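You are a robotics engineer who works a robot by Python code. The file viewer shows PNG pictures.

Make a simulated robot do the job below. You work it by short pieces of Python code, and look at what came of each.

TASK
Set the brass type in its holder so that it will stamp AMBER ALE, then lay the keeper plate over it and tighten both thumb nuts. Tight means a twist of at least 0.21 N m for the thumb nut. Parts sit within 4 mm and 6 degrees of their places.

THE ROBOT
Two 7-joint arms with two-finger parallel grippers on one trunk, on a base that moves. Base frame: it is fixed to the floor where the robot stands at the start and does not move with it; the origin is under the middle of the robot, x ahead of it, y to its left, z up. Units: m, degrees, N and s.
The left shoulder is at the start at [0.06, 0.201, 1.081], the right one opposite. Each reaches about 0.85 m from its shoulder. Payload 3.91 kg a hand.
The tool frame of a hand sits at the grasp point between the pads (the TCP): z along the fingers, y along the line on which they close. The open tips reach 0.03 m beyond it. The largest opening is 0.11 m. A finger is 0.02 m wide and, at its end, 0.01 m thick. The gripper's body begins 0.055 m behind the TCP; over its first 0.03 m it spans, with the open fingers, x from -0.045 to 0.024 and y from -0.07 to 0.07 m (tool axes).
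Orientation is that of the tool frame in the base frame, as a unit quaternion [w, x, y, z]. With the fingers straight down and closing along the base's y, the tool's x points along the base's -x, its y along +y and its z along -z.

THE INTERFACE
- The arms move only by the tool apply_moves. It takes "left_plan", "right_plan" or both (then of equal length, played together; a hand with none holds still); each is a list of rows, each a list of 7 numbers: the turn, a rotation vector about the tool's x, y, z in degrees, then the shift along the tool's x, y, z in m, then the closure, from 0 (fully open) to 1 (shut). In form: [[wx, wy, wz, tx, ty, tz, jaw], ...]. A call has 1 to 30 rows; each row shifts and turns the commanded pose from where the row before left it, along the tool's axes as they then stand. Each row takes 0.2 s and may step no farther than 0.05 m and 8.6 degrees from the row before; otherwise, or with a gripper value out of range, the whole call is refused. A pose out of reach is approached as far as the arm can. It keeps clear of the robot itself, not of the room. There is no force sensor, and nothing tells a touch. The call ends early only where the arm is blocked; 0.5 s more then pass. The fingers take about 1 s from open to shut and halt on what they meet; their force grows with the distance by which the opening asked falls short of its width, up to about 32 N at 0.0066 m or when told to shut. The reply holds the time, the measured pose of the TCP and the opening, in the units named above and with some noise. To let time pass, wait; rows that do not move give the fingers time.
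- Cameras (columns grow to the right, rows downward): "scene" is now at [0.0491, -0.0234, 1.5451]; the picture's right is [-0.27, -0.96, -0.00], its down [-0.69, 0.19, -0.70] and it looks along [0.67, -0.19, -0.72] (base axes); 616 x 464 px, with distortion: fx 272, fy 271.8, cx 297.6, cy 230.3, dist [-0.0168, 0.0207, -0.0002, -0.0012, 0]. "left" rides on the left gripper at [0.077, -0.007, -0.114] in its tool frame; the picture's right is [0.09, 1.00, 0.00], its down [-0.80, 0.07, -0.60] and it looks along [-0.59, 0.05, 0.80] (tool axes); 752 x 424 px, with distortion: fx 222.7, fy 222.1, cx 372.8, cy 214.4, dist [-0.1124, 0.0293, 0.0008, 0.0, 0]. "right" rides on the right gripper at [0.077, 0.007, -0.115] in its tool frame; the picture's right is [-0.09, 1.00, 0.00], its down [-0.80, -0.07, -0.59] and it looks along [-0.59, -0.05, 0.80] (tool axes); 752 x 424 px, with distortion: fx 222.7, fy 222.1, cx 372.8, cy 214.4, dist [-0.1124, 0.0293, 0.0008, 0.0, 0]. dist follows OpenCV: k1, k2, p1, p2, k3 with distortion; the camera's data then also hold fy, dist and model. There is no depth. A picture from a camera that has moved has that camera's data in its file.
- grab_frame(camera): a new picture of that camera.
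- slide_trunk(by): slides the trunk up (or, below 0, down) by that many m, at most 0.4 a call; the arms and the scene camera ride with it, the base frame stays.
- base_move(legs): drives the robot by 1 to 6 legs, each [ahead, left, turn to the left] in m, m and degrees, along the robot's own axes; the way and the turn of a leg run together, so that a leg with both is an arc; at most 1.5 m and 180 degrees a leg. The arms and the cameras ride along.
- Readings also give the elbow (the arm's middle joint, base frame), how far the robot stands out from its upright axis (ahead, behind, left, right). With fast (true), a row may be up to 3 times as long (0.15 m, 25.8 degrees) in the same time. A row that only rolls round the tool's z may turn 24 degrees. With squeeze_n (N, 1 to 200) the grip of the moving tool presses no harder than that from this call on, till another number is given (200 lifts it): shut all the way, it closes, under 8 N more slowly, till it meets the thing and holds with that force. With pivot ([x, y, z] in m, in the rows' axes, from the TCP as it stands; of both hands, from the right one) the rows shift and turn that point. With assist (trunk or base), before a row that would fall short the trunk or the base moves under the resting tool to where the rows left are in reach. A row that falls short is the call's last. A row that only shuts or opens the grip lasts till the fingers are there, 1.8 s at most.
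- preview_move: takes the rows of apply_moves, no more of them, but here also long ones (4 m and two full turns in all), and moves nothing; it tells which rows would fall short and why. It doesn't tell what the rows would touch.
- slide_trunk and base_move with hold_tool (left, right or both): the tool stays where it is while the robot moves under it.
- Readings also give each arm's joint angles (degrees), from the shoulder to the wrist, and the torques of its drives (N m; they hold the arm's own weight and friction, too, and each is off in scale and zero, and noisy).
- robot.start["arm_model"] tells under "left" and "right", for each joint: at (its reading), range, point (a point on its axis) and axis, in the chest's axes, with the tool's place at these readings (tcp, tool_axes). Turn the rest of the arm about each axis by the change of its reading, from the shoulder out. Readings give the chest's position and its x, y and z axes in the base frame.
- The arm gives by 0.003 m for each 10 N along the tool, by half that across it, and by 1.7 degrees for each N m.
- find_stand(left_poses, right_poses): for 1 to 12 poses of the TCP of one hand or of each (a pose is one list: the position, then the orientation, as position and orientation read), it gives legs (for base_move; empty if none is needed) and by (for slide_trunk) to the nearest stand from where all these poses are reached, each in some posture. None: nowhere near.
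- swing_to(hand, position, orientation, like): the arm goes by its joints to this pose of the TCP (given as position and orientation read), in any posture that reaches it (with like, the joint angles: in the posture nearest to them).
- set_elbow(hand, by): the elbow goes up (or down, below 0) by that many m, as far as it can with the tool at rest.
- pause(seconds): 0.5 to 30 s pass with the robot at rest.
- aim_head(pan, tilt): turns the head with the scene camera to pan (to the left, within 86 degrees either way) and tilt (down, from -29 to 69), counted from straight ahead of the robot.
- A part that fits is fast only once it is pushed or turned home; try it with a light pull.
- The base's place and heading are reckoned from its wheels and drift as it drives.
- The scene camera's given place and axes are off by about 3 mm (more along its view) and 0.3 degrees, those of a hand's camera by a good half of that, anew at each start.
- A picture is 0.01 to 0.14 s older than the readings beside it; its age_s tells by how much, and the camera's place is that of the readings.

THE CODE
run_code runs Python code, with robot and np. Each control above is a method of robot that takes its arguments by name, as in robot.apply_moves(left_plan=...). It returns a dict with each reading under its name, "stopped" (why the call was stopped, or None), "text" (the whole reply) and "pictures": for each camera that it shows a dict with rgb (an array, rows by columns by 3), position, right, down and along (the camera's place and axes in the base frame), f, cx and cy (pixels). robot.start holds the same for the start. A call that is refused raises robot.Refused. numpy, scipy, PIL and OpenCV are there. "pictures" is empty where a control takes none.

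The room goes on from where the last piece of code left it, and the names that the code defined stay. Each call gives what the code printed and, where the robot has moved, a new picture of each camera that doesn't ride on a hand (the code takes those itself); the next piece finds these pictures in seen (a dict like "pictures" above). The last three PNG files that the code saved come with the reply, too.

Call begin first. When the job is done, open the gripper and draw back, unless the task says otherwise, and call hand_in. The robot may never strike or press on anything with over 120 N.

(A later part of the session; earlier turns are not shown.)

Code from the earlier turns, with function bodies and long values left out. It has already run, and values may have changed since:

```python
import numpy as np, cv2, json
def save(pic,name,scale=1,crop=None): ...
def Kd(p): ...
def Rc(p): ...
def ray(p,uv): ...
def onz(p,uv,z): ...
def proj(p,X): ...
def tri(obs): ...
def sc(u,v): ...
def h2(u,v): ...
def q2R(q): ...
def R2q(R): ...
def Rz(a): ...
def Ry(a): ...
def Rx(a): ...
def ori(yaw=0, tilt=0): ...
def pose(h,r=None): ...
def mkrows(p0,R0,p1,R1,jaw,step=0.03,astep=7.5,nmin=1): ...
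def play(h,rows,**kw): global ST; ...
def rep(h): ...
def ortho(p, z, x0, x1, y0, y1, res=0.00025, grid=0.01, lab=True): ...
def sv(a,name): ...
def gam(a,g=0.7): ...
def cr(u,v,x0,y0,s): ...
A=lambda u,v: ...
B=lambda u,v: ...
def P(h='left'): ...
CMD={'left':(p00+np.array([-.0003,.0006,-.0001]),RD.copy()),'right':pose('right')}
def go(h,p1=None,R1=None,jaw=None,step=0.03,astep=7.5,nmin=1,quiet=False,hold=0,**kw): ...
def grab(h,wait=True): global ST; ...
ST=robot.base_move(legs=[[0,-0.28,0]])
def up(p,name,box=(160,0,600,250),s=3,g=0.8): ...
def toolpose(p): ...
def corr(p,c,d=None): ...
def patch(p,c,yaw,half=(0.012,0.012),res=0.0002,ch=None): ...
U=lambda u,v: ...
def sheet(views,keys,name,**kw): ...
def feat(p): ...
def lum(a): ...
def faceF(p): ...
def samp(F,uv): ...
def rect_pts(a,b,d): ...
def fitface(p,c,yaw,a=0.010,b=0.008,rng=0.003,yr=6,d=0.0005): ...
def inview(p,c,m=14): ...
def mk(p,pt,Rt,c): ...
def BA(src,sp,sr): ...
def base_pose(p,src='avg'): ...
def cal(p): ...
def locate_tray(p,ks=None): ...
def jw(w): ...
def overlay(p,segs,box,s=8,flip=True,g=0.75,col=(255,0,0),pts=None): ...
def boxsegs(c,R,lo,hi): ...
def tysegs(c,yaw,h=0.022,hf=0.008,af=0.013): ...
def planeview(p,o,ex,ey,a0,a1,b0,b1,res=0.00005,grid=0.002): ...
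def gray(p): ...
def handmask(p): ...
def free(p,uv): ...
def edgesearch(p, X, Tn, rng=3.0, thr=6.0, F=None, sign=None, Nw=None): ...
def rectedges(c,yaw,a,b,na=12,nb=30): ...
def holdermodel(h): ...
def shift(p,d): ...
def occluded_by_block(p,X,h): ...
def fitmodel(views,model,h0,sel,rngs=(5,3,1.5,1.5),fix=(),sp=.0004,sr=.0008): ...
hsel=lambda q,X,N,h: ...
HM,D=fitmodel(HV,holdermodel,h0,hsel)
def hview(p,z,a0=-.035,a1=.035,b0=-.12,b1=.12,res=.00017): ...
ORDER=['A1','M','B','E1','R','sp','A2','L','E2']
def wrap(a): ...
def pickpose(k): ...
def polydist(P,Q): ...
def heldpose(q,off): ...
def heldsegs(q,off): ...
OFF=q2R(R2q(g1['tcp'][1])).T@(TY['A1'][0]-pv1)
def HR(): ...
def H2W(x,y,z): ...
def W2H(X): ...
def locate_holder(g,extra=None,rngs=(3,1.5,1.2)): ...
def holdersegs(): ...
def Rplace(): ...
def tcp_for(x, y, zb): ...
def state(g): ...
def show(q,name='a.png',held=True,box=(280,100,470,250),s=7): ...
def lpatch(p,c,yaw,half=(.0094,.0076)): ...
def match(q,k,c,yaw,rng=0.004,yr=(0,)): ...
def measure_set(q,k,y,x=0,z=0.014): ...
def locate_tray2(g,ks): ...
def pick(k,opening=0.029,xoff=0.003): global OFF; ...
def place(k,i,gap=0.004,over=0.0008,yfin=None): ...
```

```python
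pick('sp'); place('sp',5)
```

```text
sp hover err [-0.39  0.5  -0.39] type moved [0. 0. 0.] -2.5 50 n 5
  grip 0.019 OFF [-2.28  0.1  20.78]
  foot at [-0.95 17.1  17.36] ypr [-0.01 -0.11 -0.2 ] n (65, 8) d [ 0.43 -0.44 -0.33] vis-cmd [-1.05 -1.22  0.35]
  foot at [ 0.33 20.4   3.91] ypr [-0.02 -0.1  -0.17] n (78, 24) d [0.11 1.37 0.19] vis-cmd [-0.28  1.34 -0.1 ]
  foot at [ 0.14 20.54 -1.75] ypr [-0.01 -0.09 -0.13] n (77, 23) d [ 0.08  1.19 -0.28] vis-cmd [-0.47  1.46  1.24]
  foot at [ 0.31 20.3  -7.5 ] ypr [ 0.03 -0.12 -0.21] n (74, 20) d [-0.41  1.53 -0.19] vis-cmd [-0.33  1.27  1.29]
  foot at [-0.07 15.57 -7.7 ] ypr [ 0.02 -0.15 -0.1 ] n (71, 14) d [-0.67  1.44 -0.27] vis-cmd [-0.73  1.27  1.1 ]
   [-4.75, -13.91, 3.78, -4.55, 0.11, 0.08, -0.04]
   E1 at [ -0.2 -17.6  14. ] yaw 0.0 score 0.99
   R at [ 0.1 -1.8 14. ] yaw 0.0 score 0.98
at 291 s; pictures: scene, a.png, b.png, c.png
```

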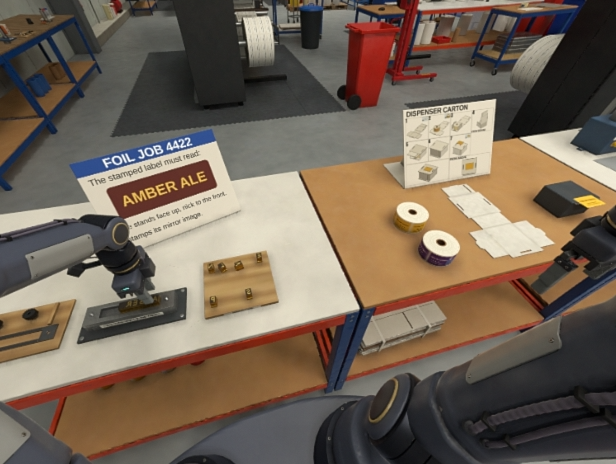

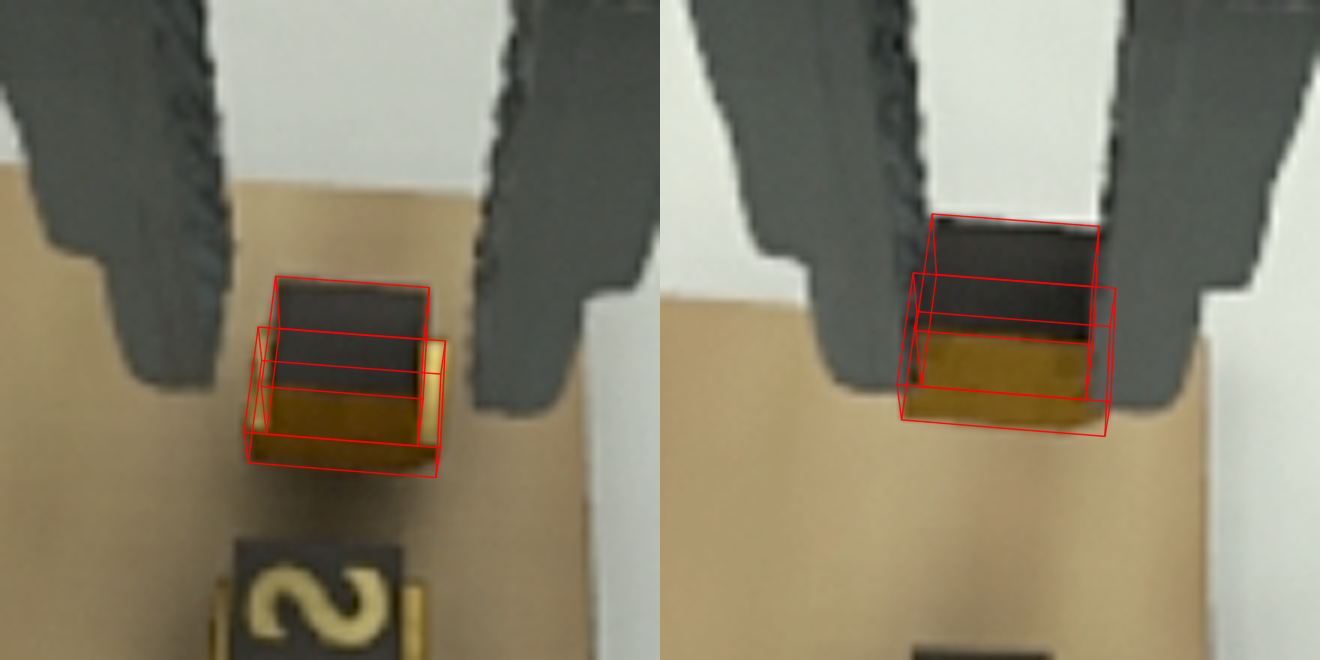

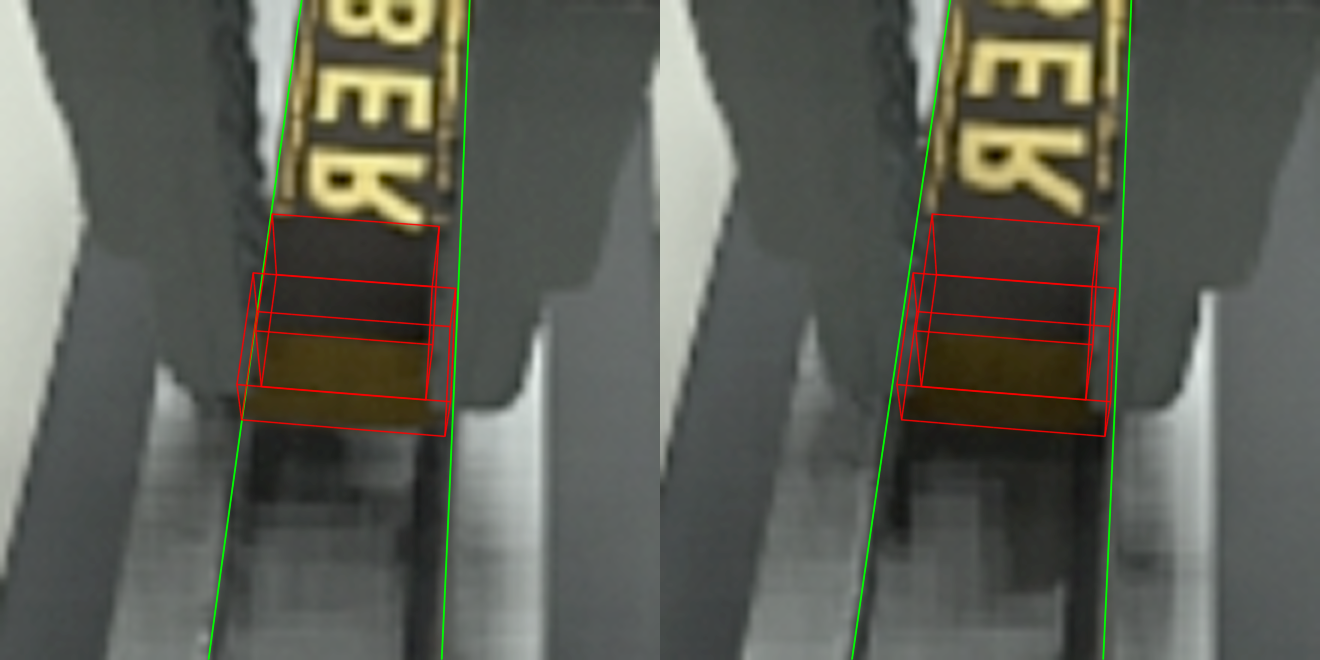

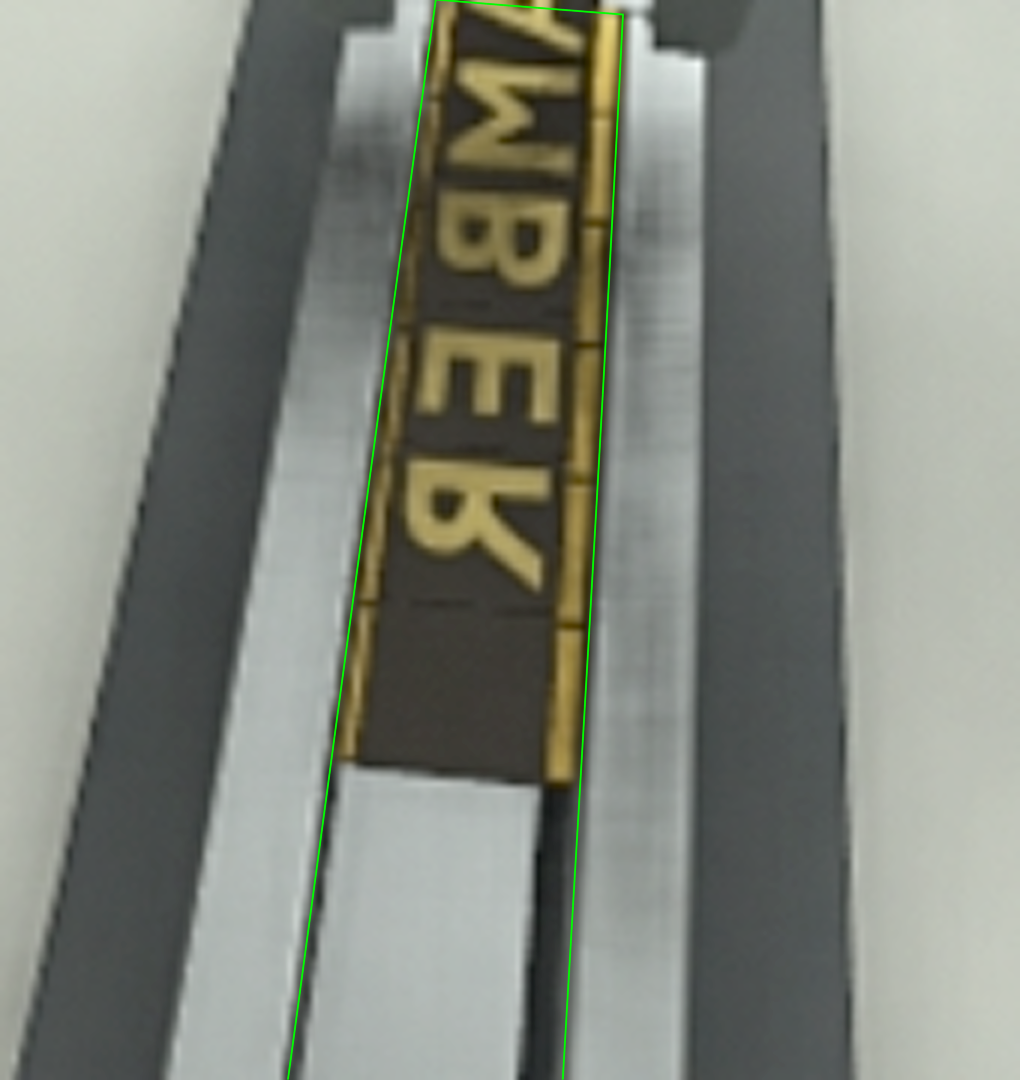

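```python
pick('A2'); rep('left'); place('A2',6,over=0.0012)
```

```text
A2 hover err [-0.03  0.39  1.7 ] type moved [0. 0. 0.] 0.0 49 n 4
  grip 0.0193 OFF [-2.95  0.23 20.44]
  held letter off (type axes) [-0.1 -0.8  0. ] 0.94
left p [ 0.6833 -0.5515  0.9768] ypr [-170.2    0.1    0. ] w 0.0193 q [-5.7, 60.2, 33.4, 63.6, -48.0, 77.7, -126.1] t 301.7
  foot at [-0.56 34.93 17.63] ypr [-0.19 -0.03 -0.23] n (61, 12) d [0.17 1.88 0.86] vis-cmd [-0.56  0.62  0.62]
  foot at [-0.16 34.32  4.52] ypr [-0.23  0.03 -0.18] n (59, 12) d [ 0.03  1.05 -0.1 ] vis-cmd [-0.46  0.18  0.51]
  foot at [ 0.01 34.4  -2.38] ypr [-0.2  -0.02 -0.18] n (59, 12) d [ 0.05  0.93 -0.15] vis-cmd [-0.33  0.26  0.61]
  foot at [-0.23 32.44 -8.75] ypr [-0.25 -0.07 -0.26] n (57, 10) d [-0.59 -0.12 -0.18] vis-cmd [-0.64 -1.62  0.03]
  foot at [-0.12 32.11 -8.97] ypr [-0.16 -0.09  0.14] n (59, 12) d [-0.83  0.58 -0.02] vis-cmd [-0.46  2.93 -0.17]
   [-6.79, -13.22, 5.01, -4.48, 0.63, -0.12, 0.05]
   R at [ 0.1 -1.8 14. ] yaw 0.0 score 0.99
   A2 at [ 0.2 30.6 14. ] yaw 0.0 score 0.98
at 316 s; pictures: scene, a.png, b.png, c.png
```

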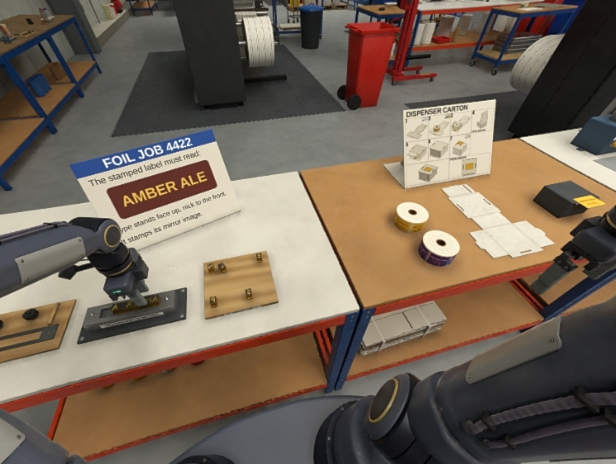

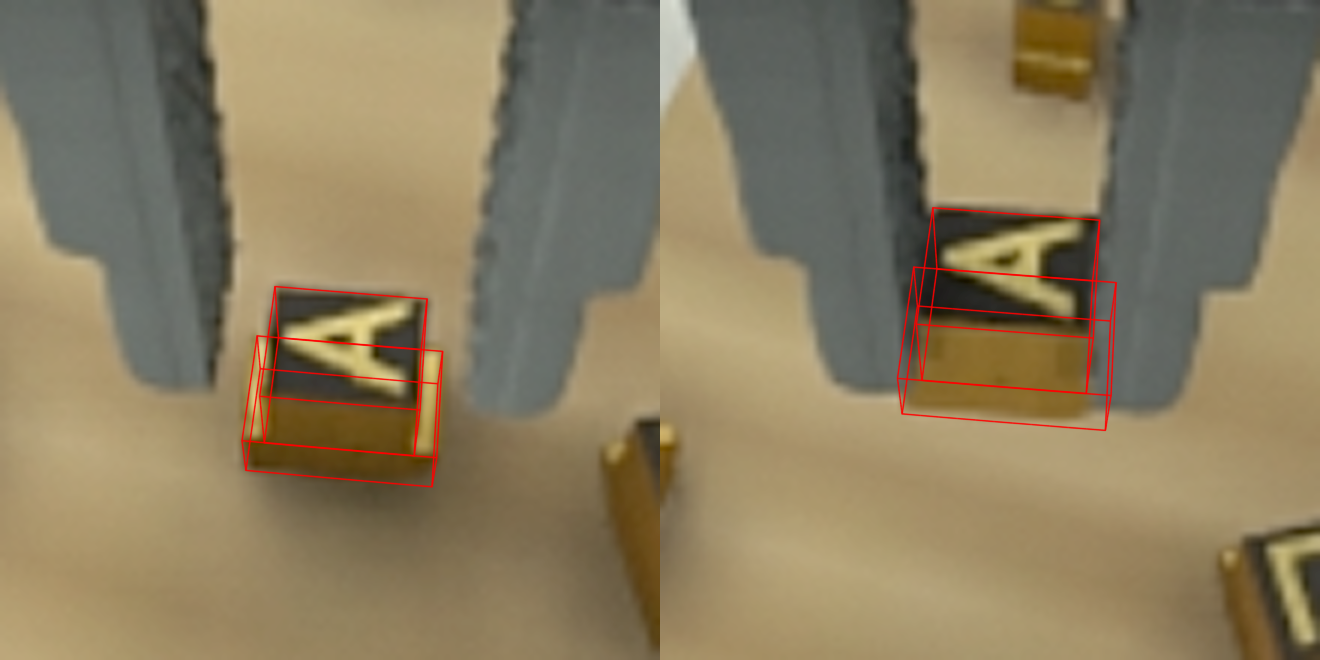

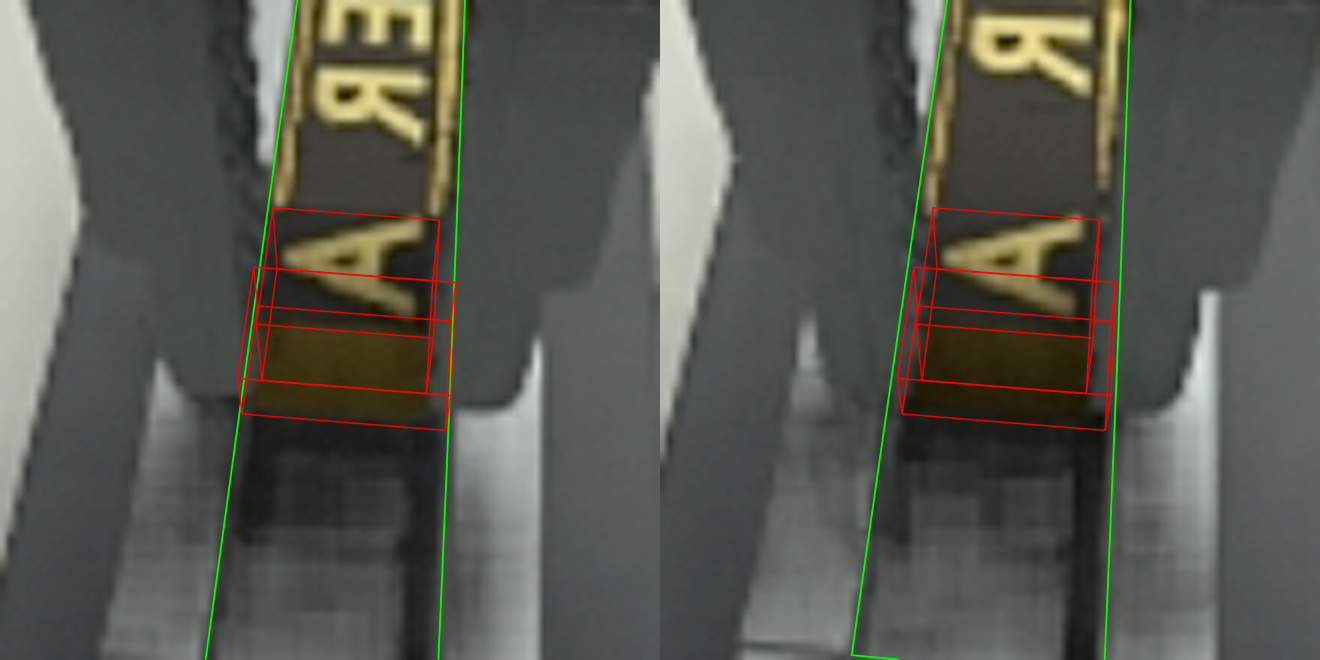

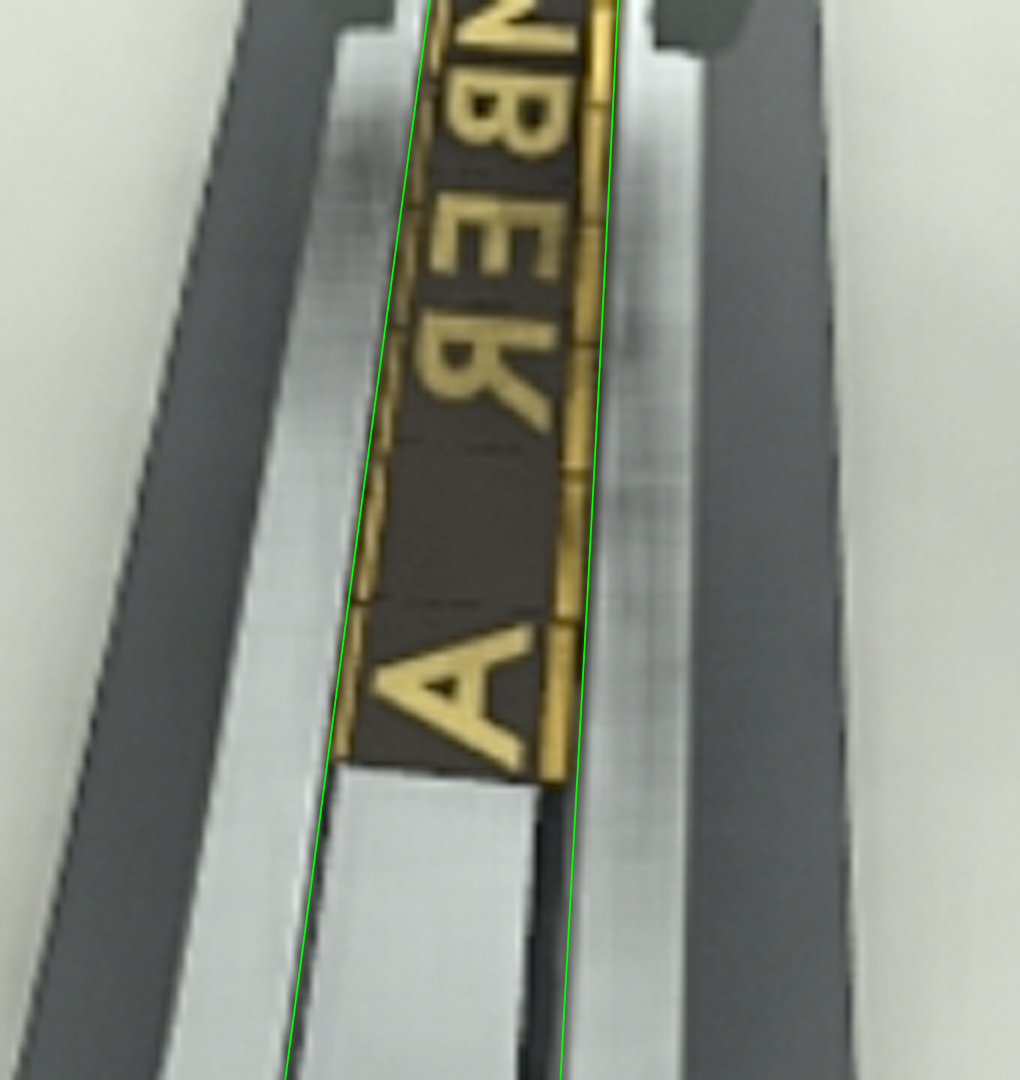

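```python
pick('L',opening=0.025,xoff=0.0022); place('L',7,gap=0.005,over=0.0012)
```

```text
L hover err [-0.53  0.44  0.29] type moved [0.1 0.1 0. ] -2.5 53 n 4
  grip 0.0193 OFF [-2.2   0.18 20.16]
  held letter off (type axes) [ 0.1 -0.4 -0. ] 0.74
  foot at [ 0.21 50.31 16.95] ypr [ 0.04 -0.35  0.12] n (41, 0) d [-0.19  0.   -0.01] vis-cmd [-0.09 -1.28 -0.04]
  foot at [-0.26 52.49  4.23] ypr [ 0.08 -0.41  0.14] n (39, 0) d [-0.6   0.01 -0.77] vis-cmd [-0.45  0.3   0.24]
  foot at [-0.12 53.08 -2.83] ypr [ 0.03 -0.36  0.22] n (38, 0) d [-0.57  0.01 -0.17] vis-cmd [-0.26  0.83  0.18]
  foot at [-0.15 53.13 -9.25] ypr [ 0.05 -0.36  0.16] n (38, 0) d [-0.07  0.    0.02] vis-cmd [-0.29  0.92 -0.44]
  foot at [-0.16 48.1  -8.82] ypr [ 0.   -0.36 -0.03] n (51, 12) d [ 0.43  0.27 -0.33] vis-cmd [-0.27  2.24 -0.02]
   [-5.05, -14.2, 3.86, -3.61, 0.42, 0.37, 0.01]
   A2 at [ 0.2 30.6 14. ] yaw 0.0 score 0.97
   L at [-0.1 46.8 14. ] yaw 0.0 score 0.98
at 340 s; pictures: scene, a.png, b.png, c.png
```

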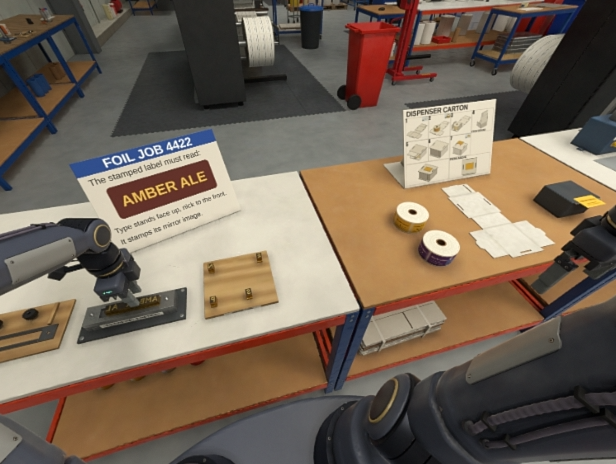

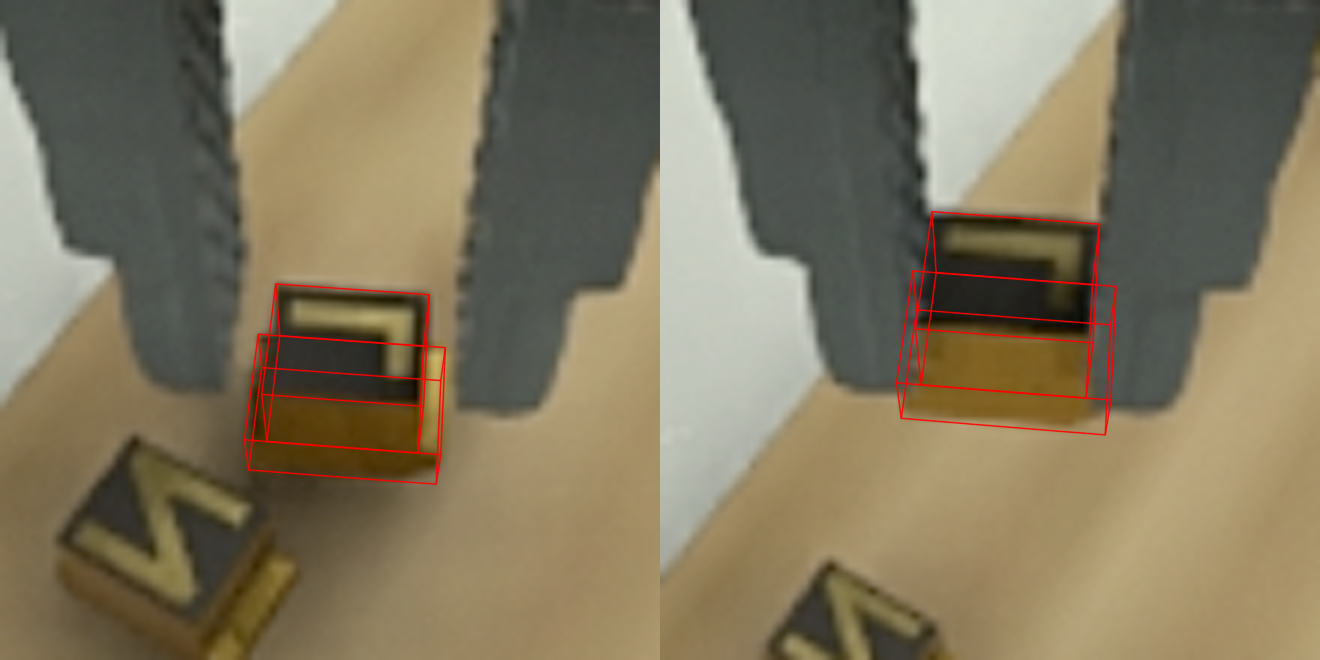

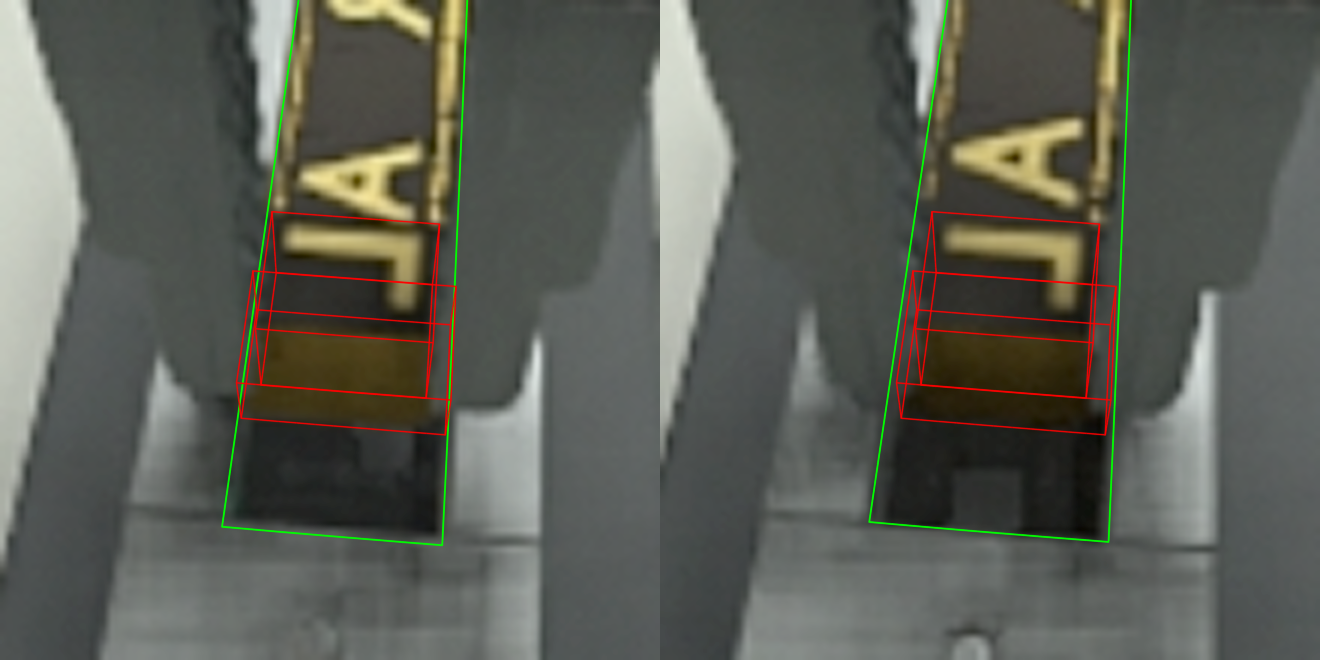

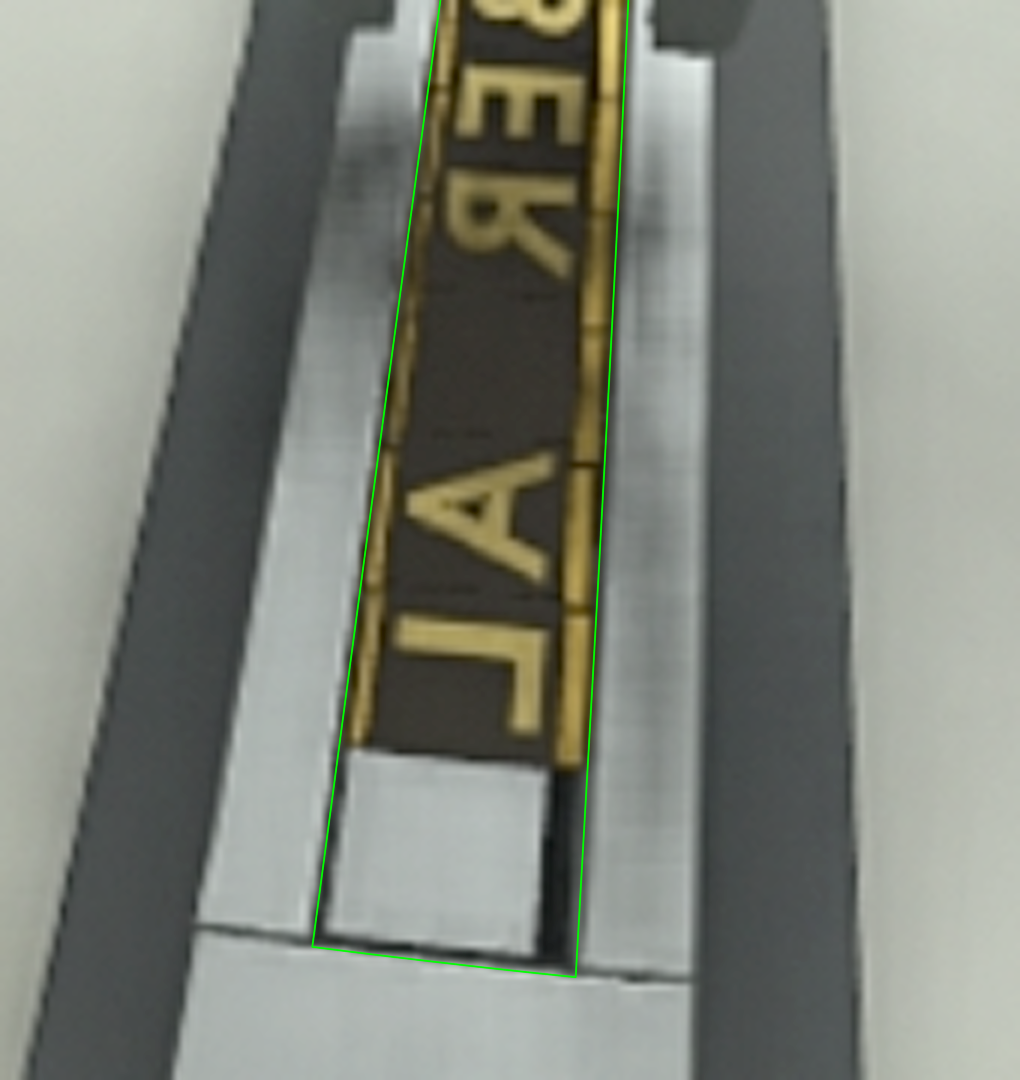

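```python
pick('E2')
def relstate(g,k):
    q,b,e=state(g)
    ch,Rh=heldpose(q,OFF); cm,ym,s=match(q,k,ch,np.degrees(HM[2]),rng=0.003)
    a,_,s2=match(q,'A2',H2W(0,0.0306,0.014),np.degrees(HM[2]),rng=0.003)
    yrel=W2H(cm)[1]-W2H(a)[1]+0.0306
    print('    held letter',(W2H(cm)*1000).round(2),round(s,2),'A2',(W2H(a)*1000).round(2),round(s2,2),'-> y',round(yrel*1000,2))
    return q,b,yrel
go('left',tcp_for(0,0.067,0.035),Rplace(),quiet=True)
go('left',tcp_for(0,0.067,0.017),step=0.008,quiet=True)
q,b,yr=relstate(grab('left'),'E2')
show(q,'b.png')
```

```text
E2 hover err [0.26 0.92 0.55] type moved [0.  0.1 0. ] 1.5 56 n 2
  grip 0.0195 OFF [-3.5  -0.08 19.3 ]
  held letter off (type axes) [-0.  1.  0.] 0.92
  foot at [-0.66 67.69 16.44] ypr [-0.04 -0.22 -0.09] n (31, 0) d [-0.33  0.01 -0.62] vis-cmd [-0.8   0.77 -0.56]
    held letter [-0.75 68.82 40.44] 0.89 A2 [ 0.1 29.3 14. ] 0.97 -> y 70.12
at 357 s; pictures: scene, a.png, b.png
```

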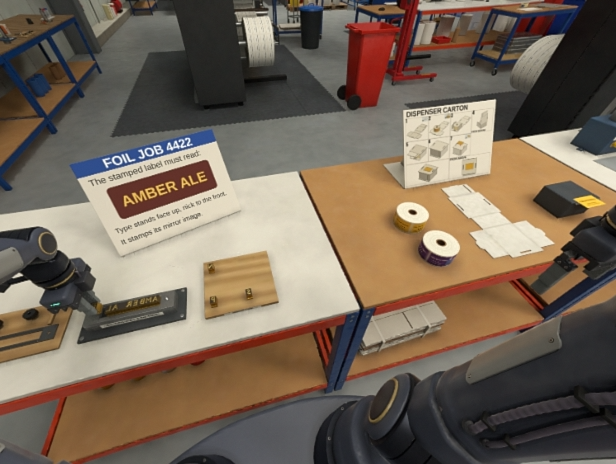

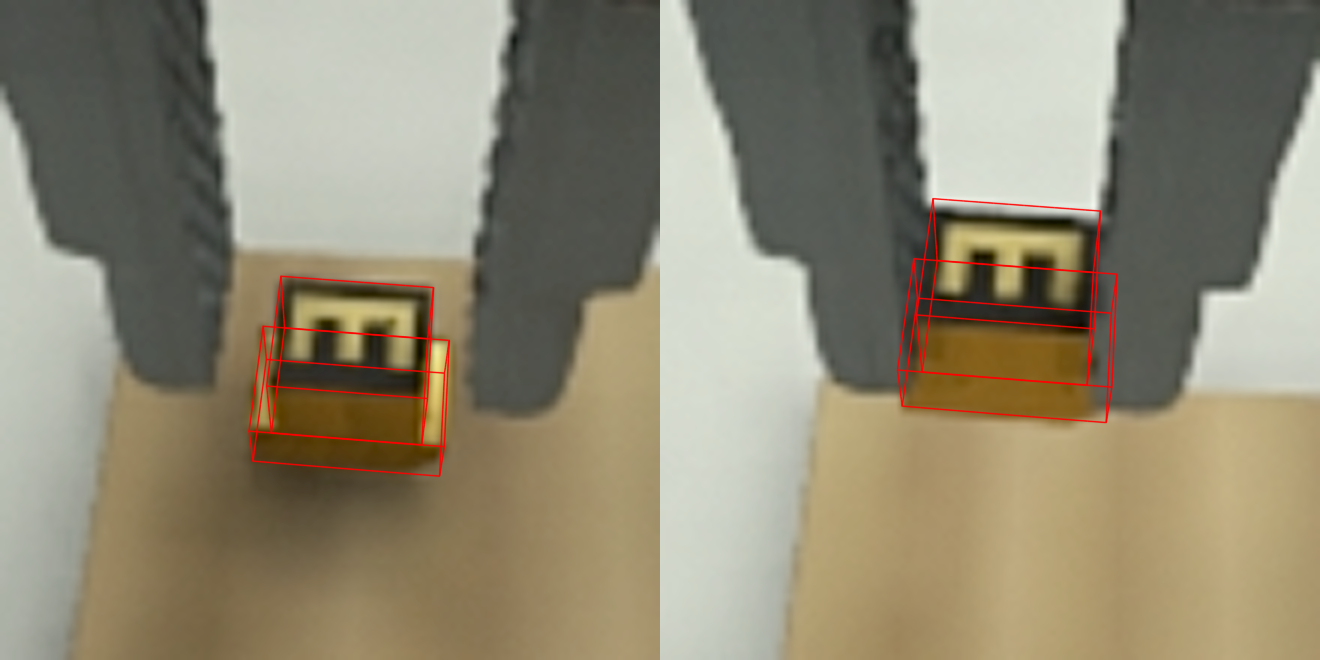

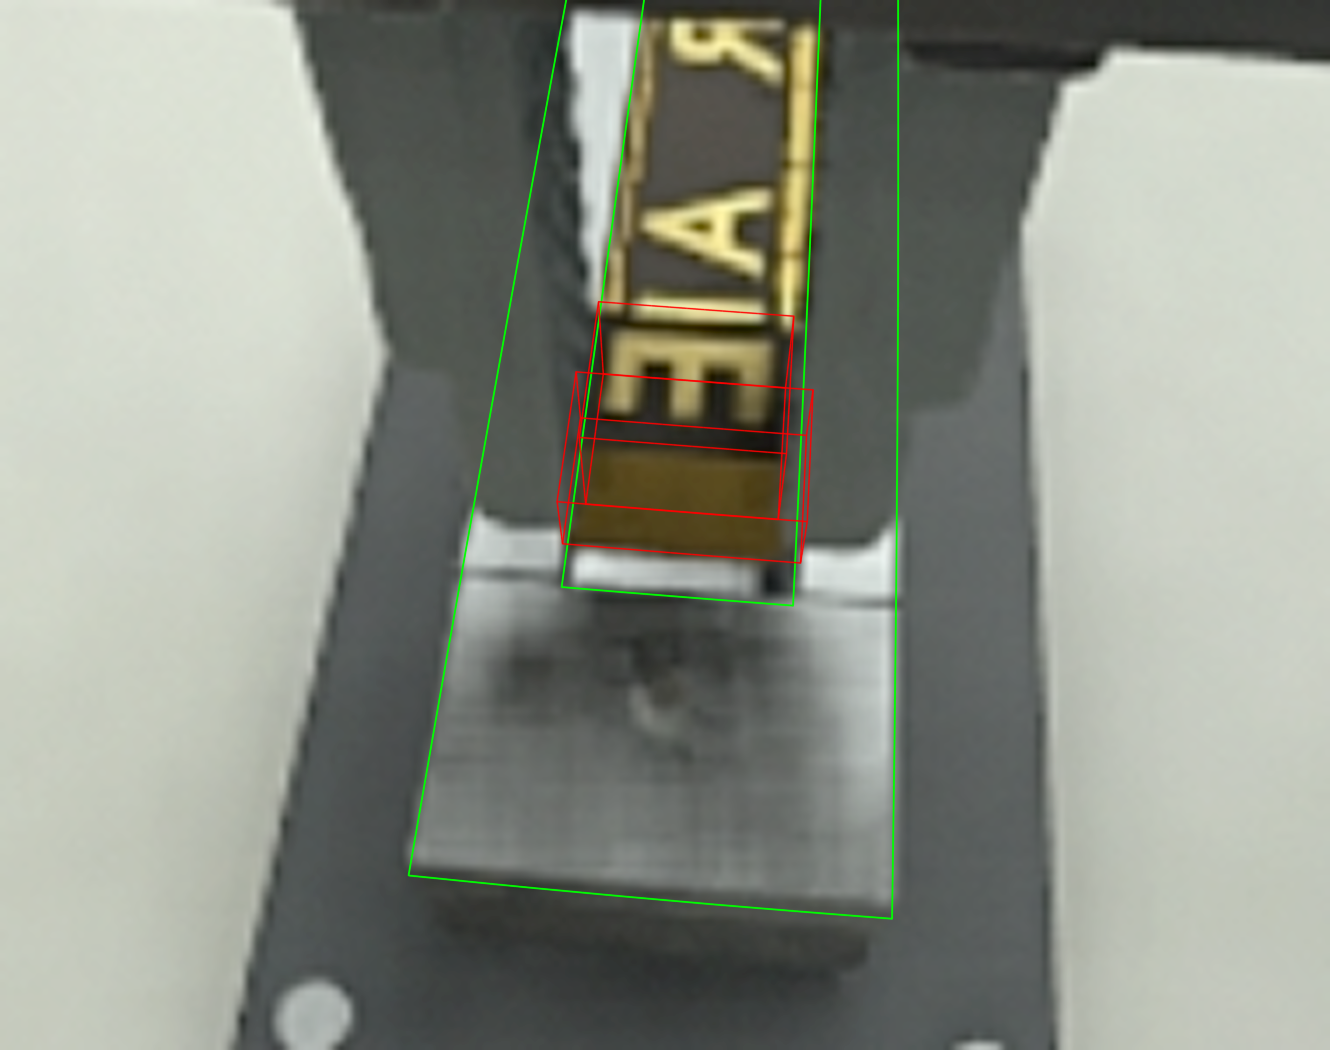

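```python
ycmd=0.064; dx=0.0005
go('left',tcp_for(dx,ycmd,0.017),quiet=True)
q,b,yr=relstate(grab('left'),'E2')
assert yr>0.0648
go('left',tcp_for(dx,ycmd,0.004),step=0.004,quiet=True)
q,b,yr=relstate(grab('left'),'E2')
for it in range(4):
    if abs(yr-0.0637)<0.0005 and abs(b[0])<0.0005: break
    ycmd-=0.8*(yr-0.0637); dx-=0.6*b[0]
    go('left',tcp_for(dx,ycmd,0.004-0.001*((it+1)%2)),quiet=True)
    q,b,yr=relstate(grab('left'),'E2'); print(ycmd,ST['left_joint torques'])
show(q,'b.png')
```

```text
foot at [ 0.08 64.82 16.59] ypr [-0.09 -0.16 -0.13] n (32, 0) d [-0.54  0.01 -0.1 ] vis-cmd [-0.51  0.93 -0.42]
    held letter [ 0.01 65.67 40.59] 0.96 A2 [ 0.2 29.4 14. ] 0.97 -> y 66.87
  foot at [ 0.06 64.16  3.39] ypr [-0.05 -0.12 -0.02] n (32, 0) d [-0.34  0.01 -0.06] vis-cmd [-0.52  0.19 -0.61]
    held letter [ 0.01 64.97 27.39] 0.94 A2 [ 0.2 29.5 14. ] 0.98 -> y 66.07
  foot at [ 0.7  62.79  2.52] ypr [-0.11 -0.11 -0.04] n (32, 0) d [-0.11  0.   -0.  ] vis-cmd [ 0.17  0.71 -0.49]
    held letter [ 0.65 63.6  26.52] 0.97 A2 [ 0.1 29.1 14. ] 0.98 -> y 65.1
0.062101204125309895 [-4.63, -14.83, 3.36, -5.0, -0.01, 0.09, 0.0]
  foot at [ 0.2  61.49  3.76] ypr [-0.07 -0.14 -0.06] n (32, 0) d [-0.04  0.    0.32] vis-cmd [ 0.06  0.55 -0.25]
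    held letter [ 0.14 62.31 27.76] 0.94 A2 [ 0.1 29.4 14. ] 0.97 -> y 63.51
0.06097790250691928 [-4.71, -13.88, 3.64, -4.93, 0.07, 0.05, -0.02]
at 362 s; pictures: scene, b.png
```

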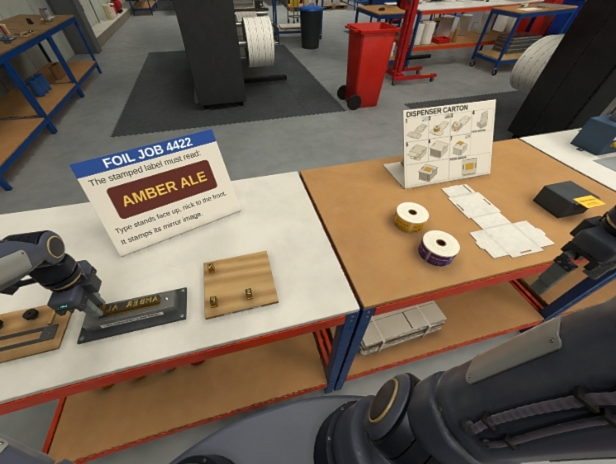

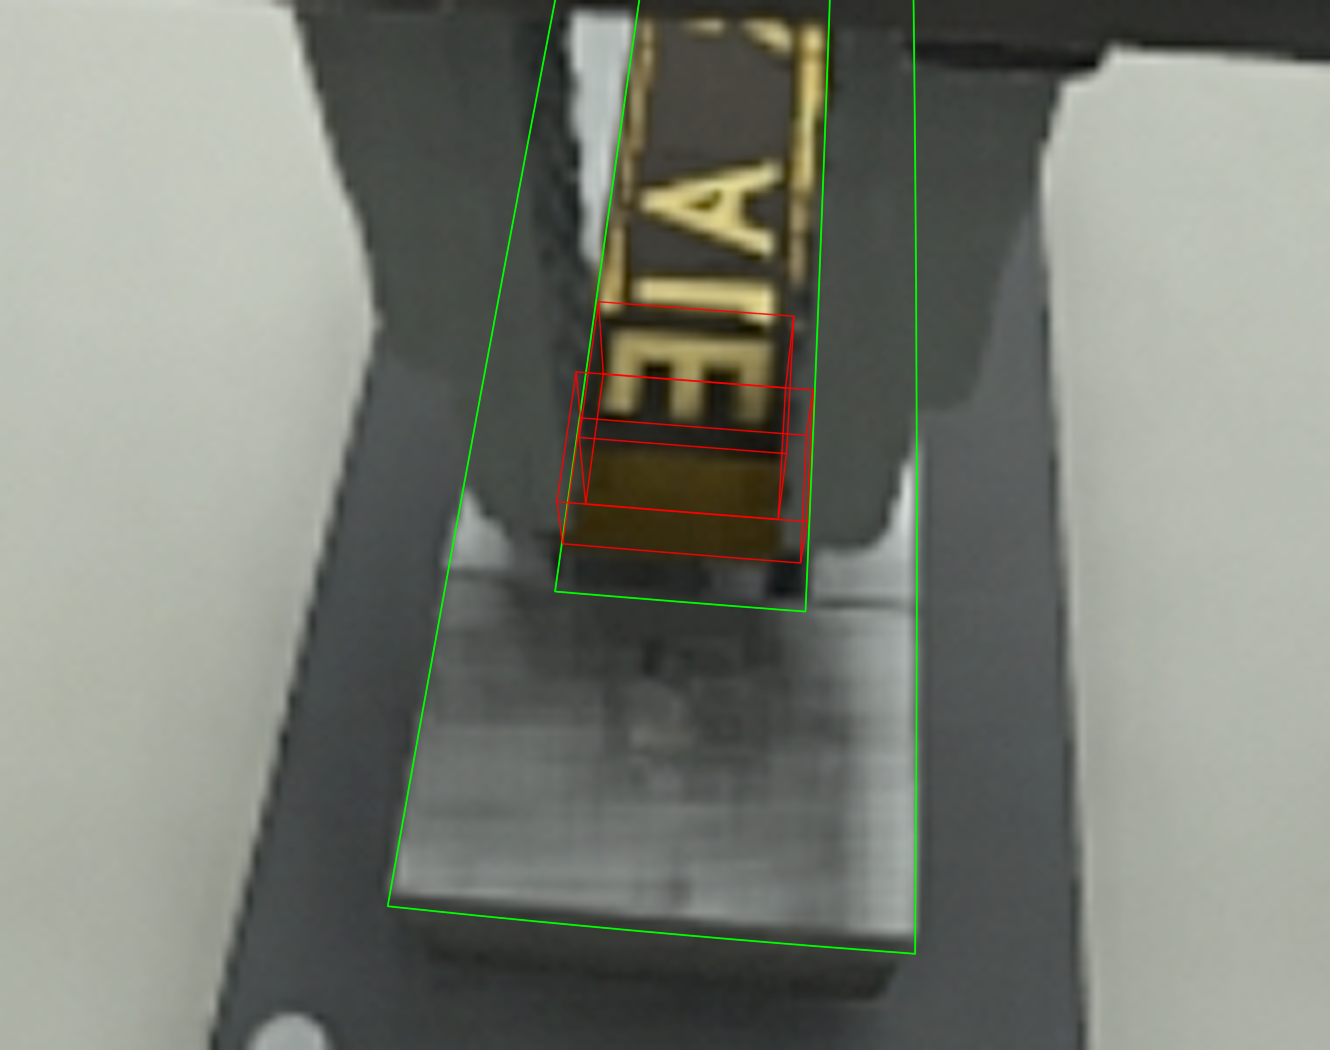

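```python
for zb in (-0.003,-0.009):
    go('left',tcp_for(dx,ycmd+0.0002,zb),step=0.003,quiet=True)
    q,b,yr=relstate(grab('left'),'E2'); print(ST['left_joint torques'])
    assert b[2]-zb<0.0013
go('left',jaw=jw(0.028),quiet=True)
go('left',CMD['left'][0]+[0,0,0.02],step=0.007,quiet=True)
go('left',H2W(0,0.03,0.07),quiet=True)
go('left',H2W(0.065,0,0.06),ori(0,0),jaw=0,quiet=True)
q=locate_holder(grab('left'))
for j,k in enumerate(ORDER):
    if k!='sp': measure_set(q,k,-0.0655+0.016*j)
a=hview(q,HM[3]+0.014,-.03,.03); sv(np.vstack([a,a[:,::-1]]),'a.png')
go('left',H2W(0.0,0,0.06),ori(0,-45),quiet=True)
g=grab('left'); up(g,'b.png',(220,40,540,220),4)
```

```text
foot at [ 0.23 61.92 -3.11] ypr [-0.15 -0.14 -0.1 ] n (32, 0) d [-0.09  0.   -0.42] vis-cmd [ 0.1   0.81 -0.11]
    held letter [ 0.17 62.76 20.89] 0.96 A2 [ 0.1 29.4 14. ] 0.97 -> y 63.96
[-4.72, -14.85, 3.36, -4.98, -0.01, 0.12, -0.02]
  foot at [ 0.16 62.92 -9.51] ypr [-0.05 -0.16 -0.08] n (31, 0) d [-0.55  0.01 -0.16] vis-cmd [ 0.03  1.8  -0.51]
    held letter [ 0.09 63.75 14.49] 0.97 A2 [ 0.2 30.2 14. ] 0.98 -> y 64.15
[-4.78, -14.51, 3.48, -5.0, 0.0, 0.08, -0.03]
   A1 at [  0.2 -65.8  14. ] yaw 0.0 score 0.97
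   M at [ -0.1 -49.6  14. ] yaw 0.0 score 0.99
   B at [ -0.  -33.7  14. ] yaw 0.0 score 0.99
   E1 at [ -0.3 -17.1  14. ] yaw 0.0 score 0.99
   R at [ 0.  -1.2 14. ] yaw 0.0 score 0.99
   A2 at [ 0.1 31.1 14. ] yaw 0.0 score 0.98
   L at [-0.2 47.2 14. ] yaw 0.0 score 0.97
   E2 at [ 0.07 64.4  14.  ] yaw 1.0 score 0.97
at 373 s; pictures: scene, a.png, b.png
```

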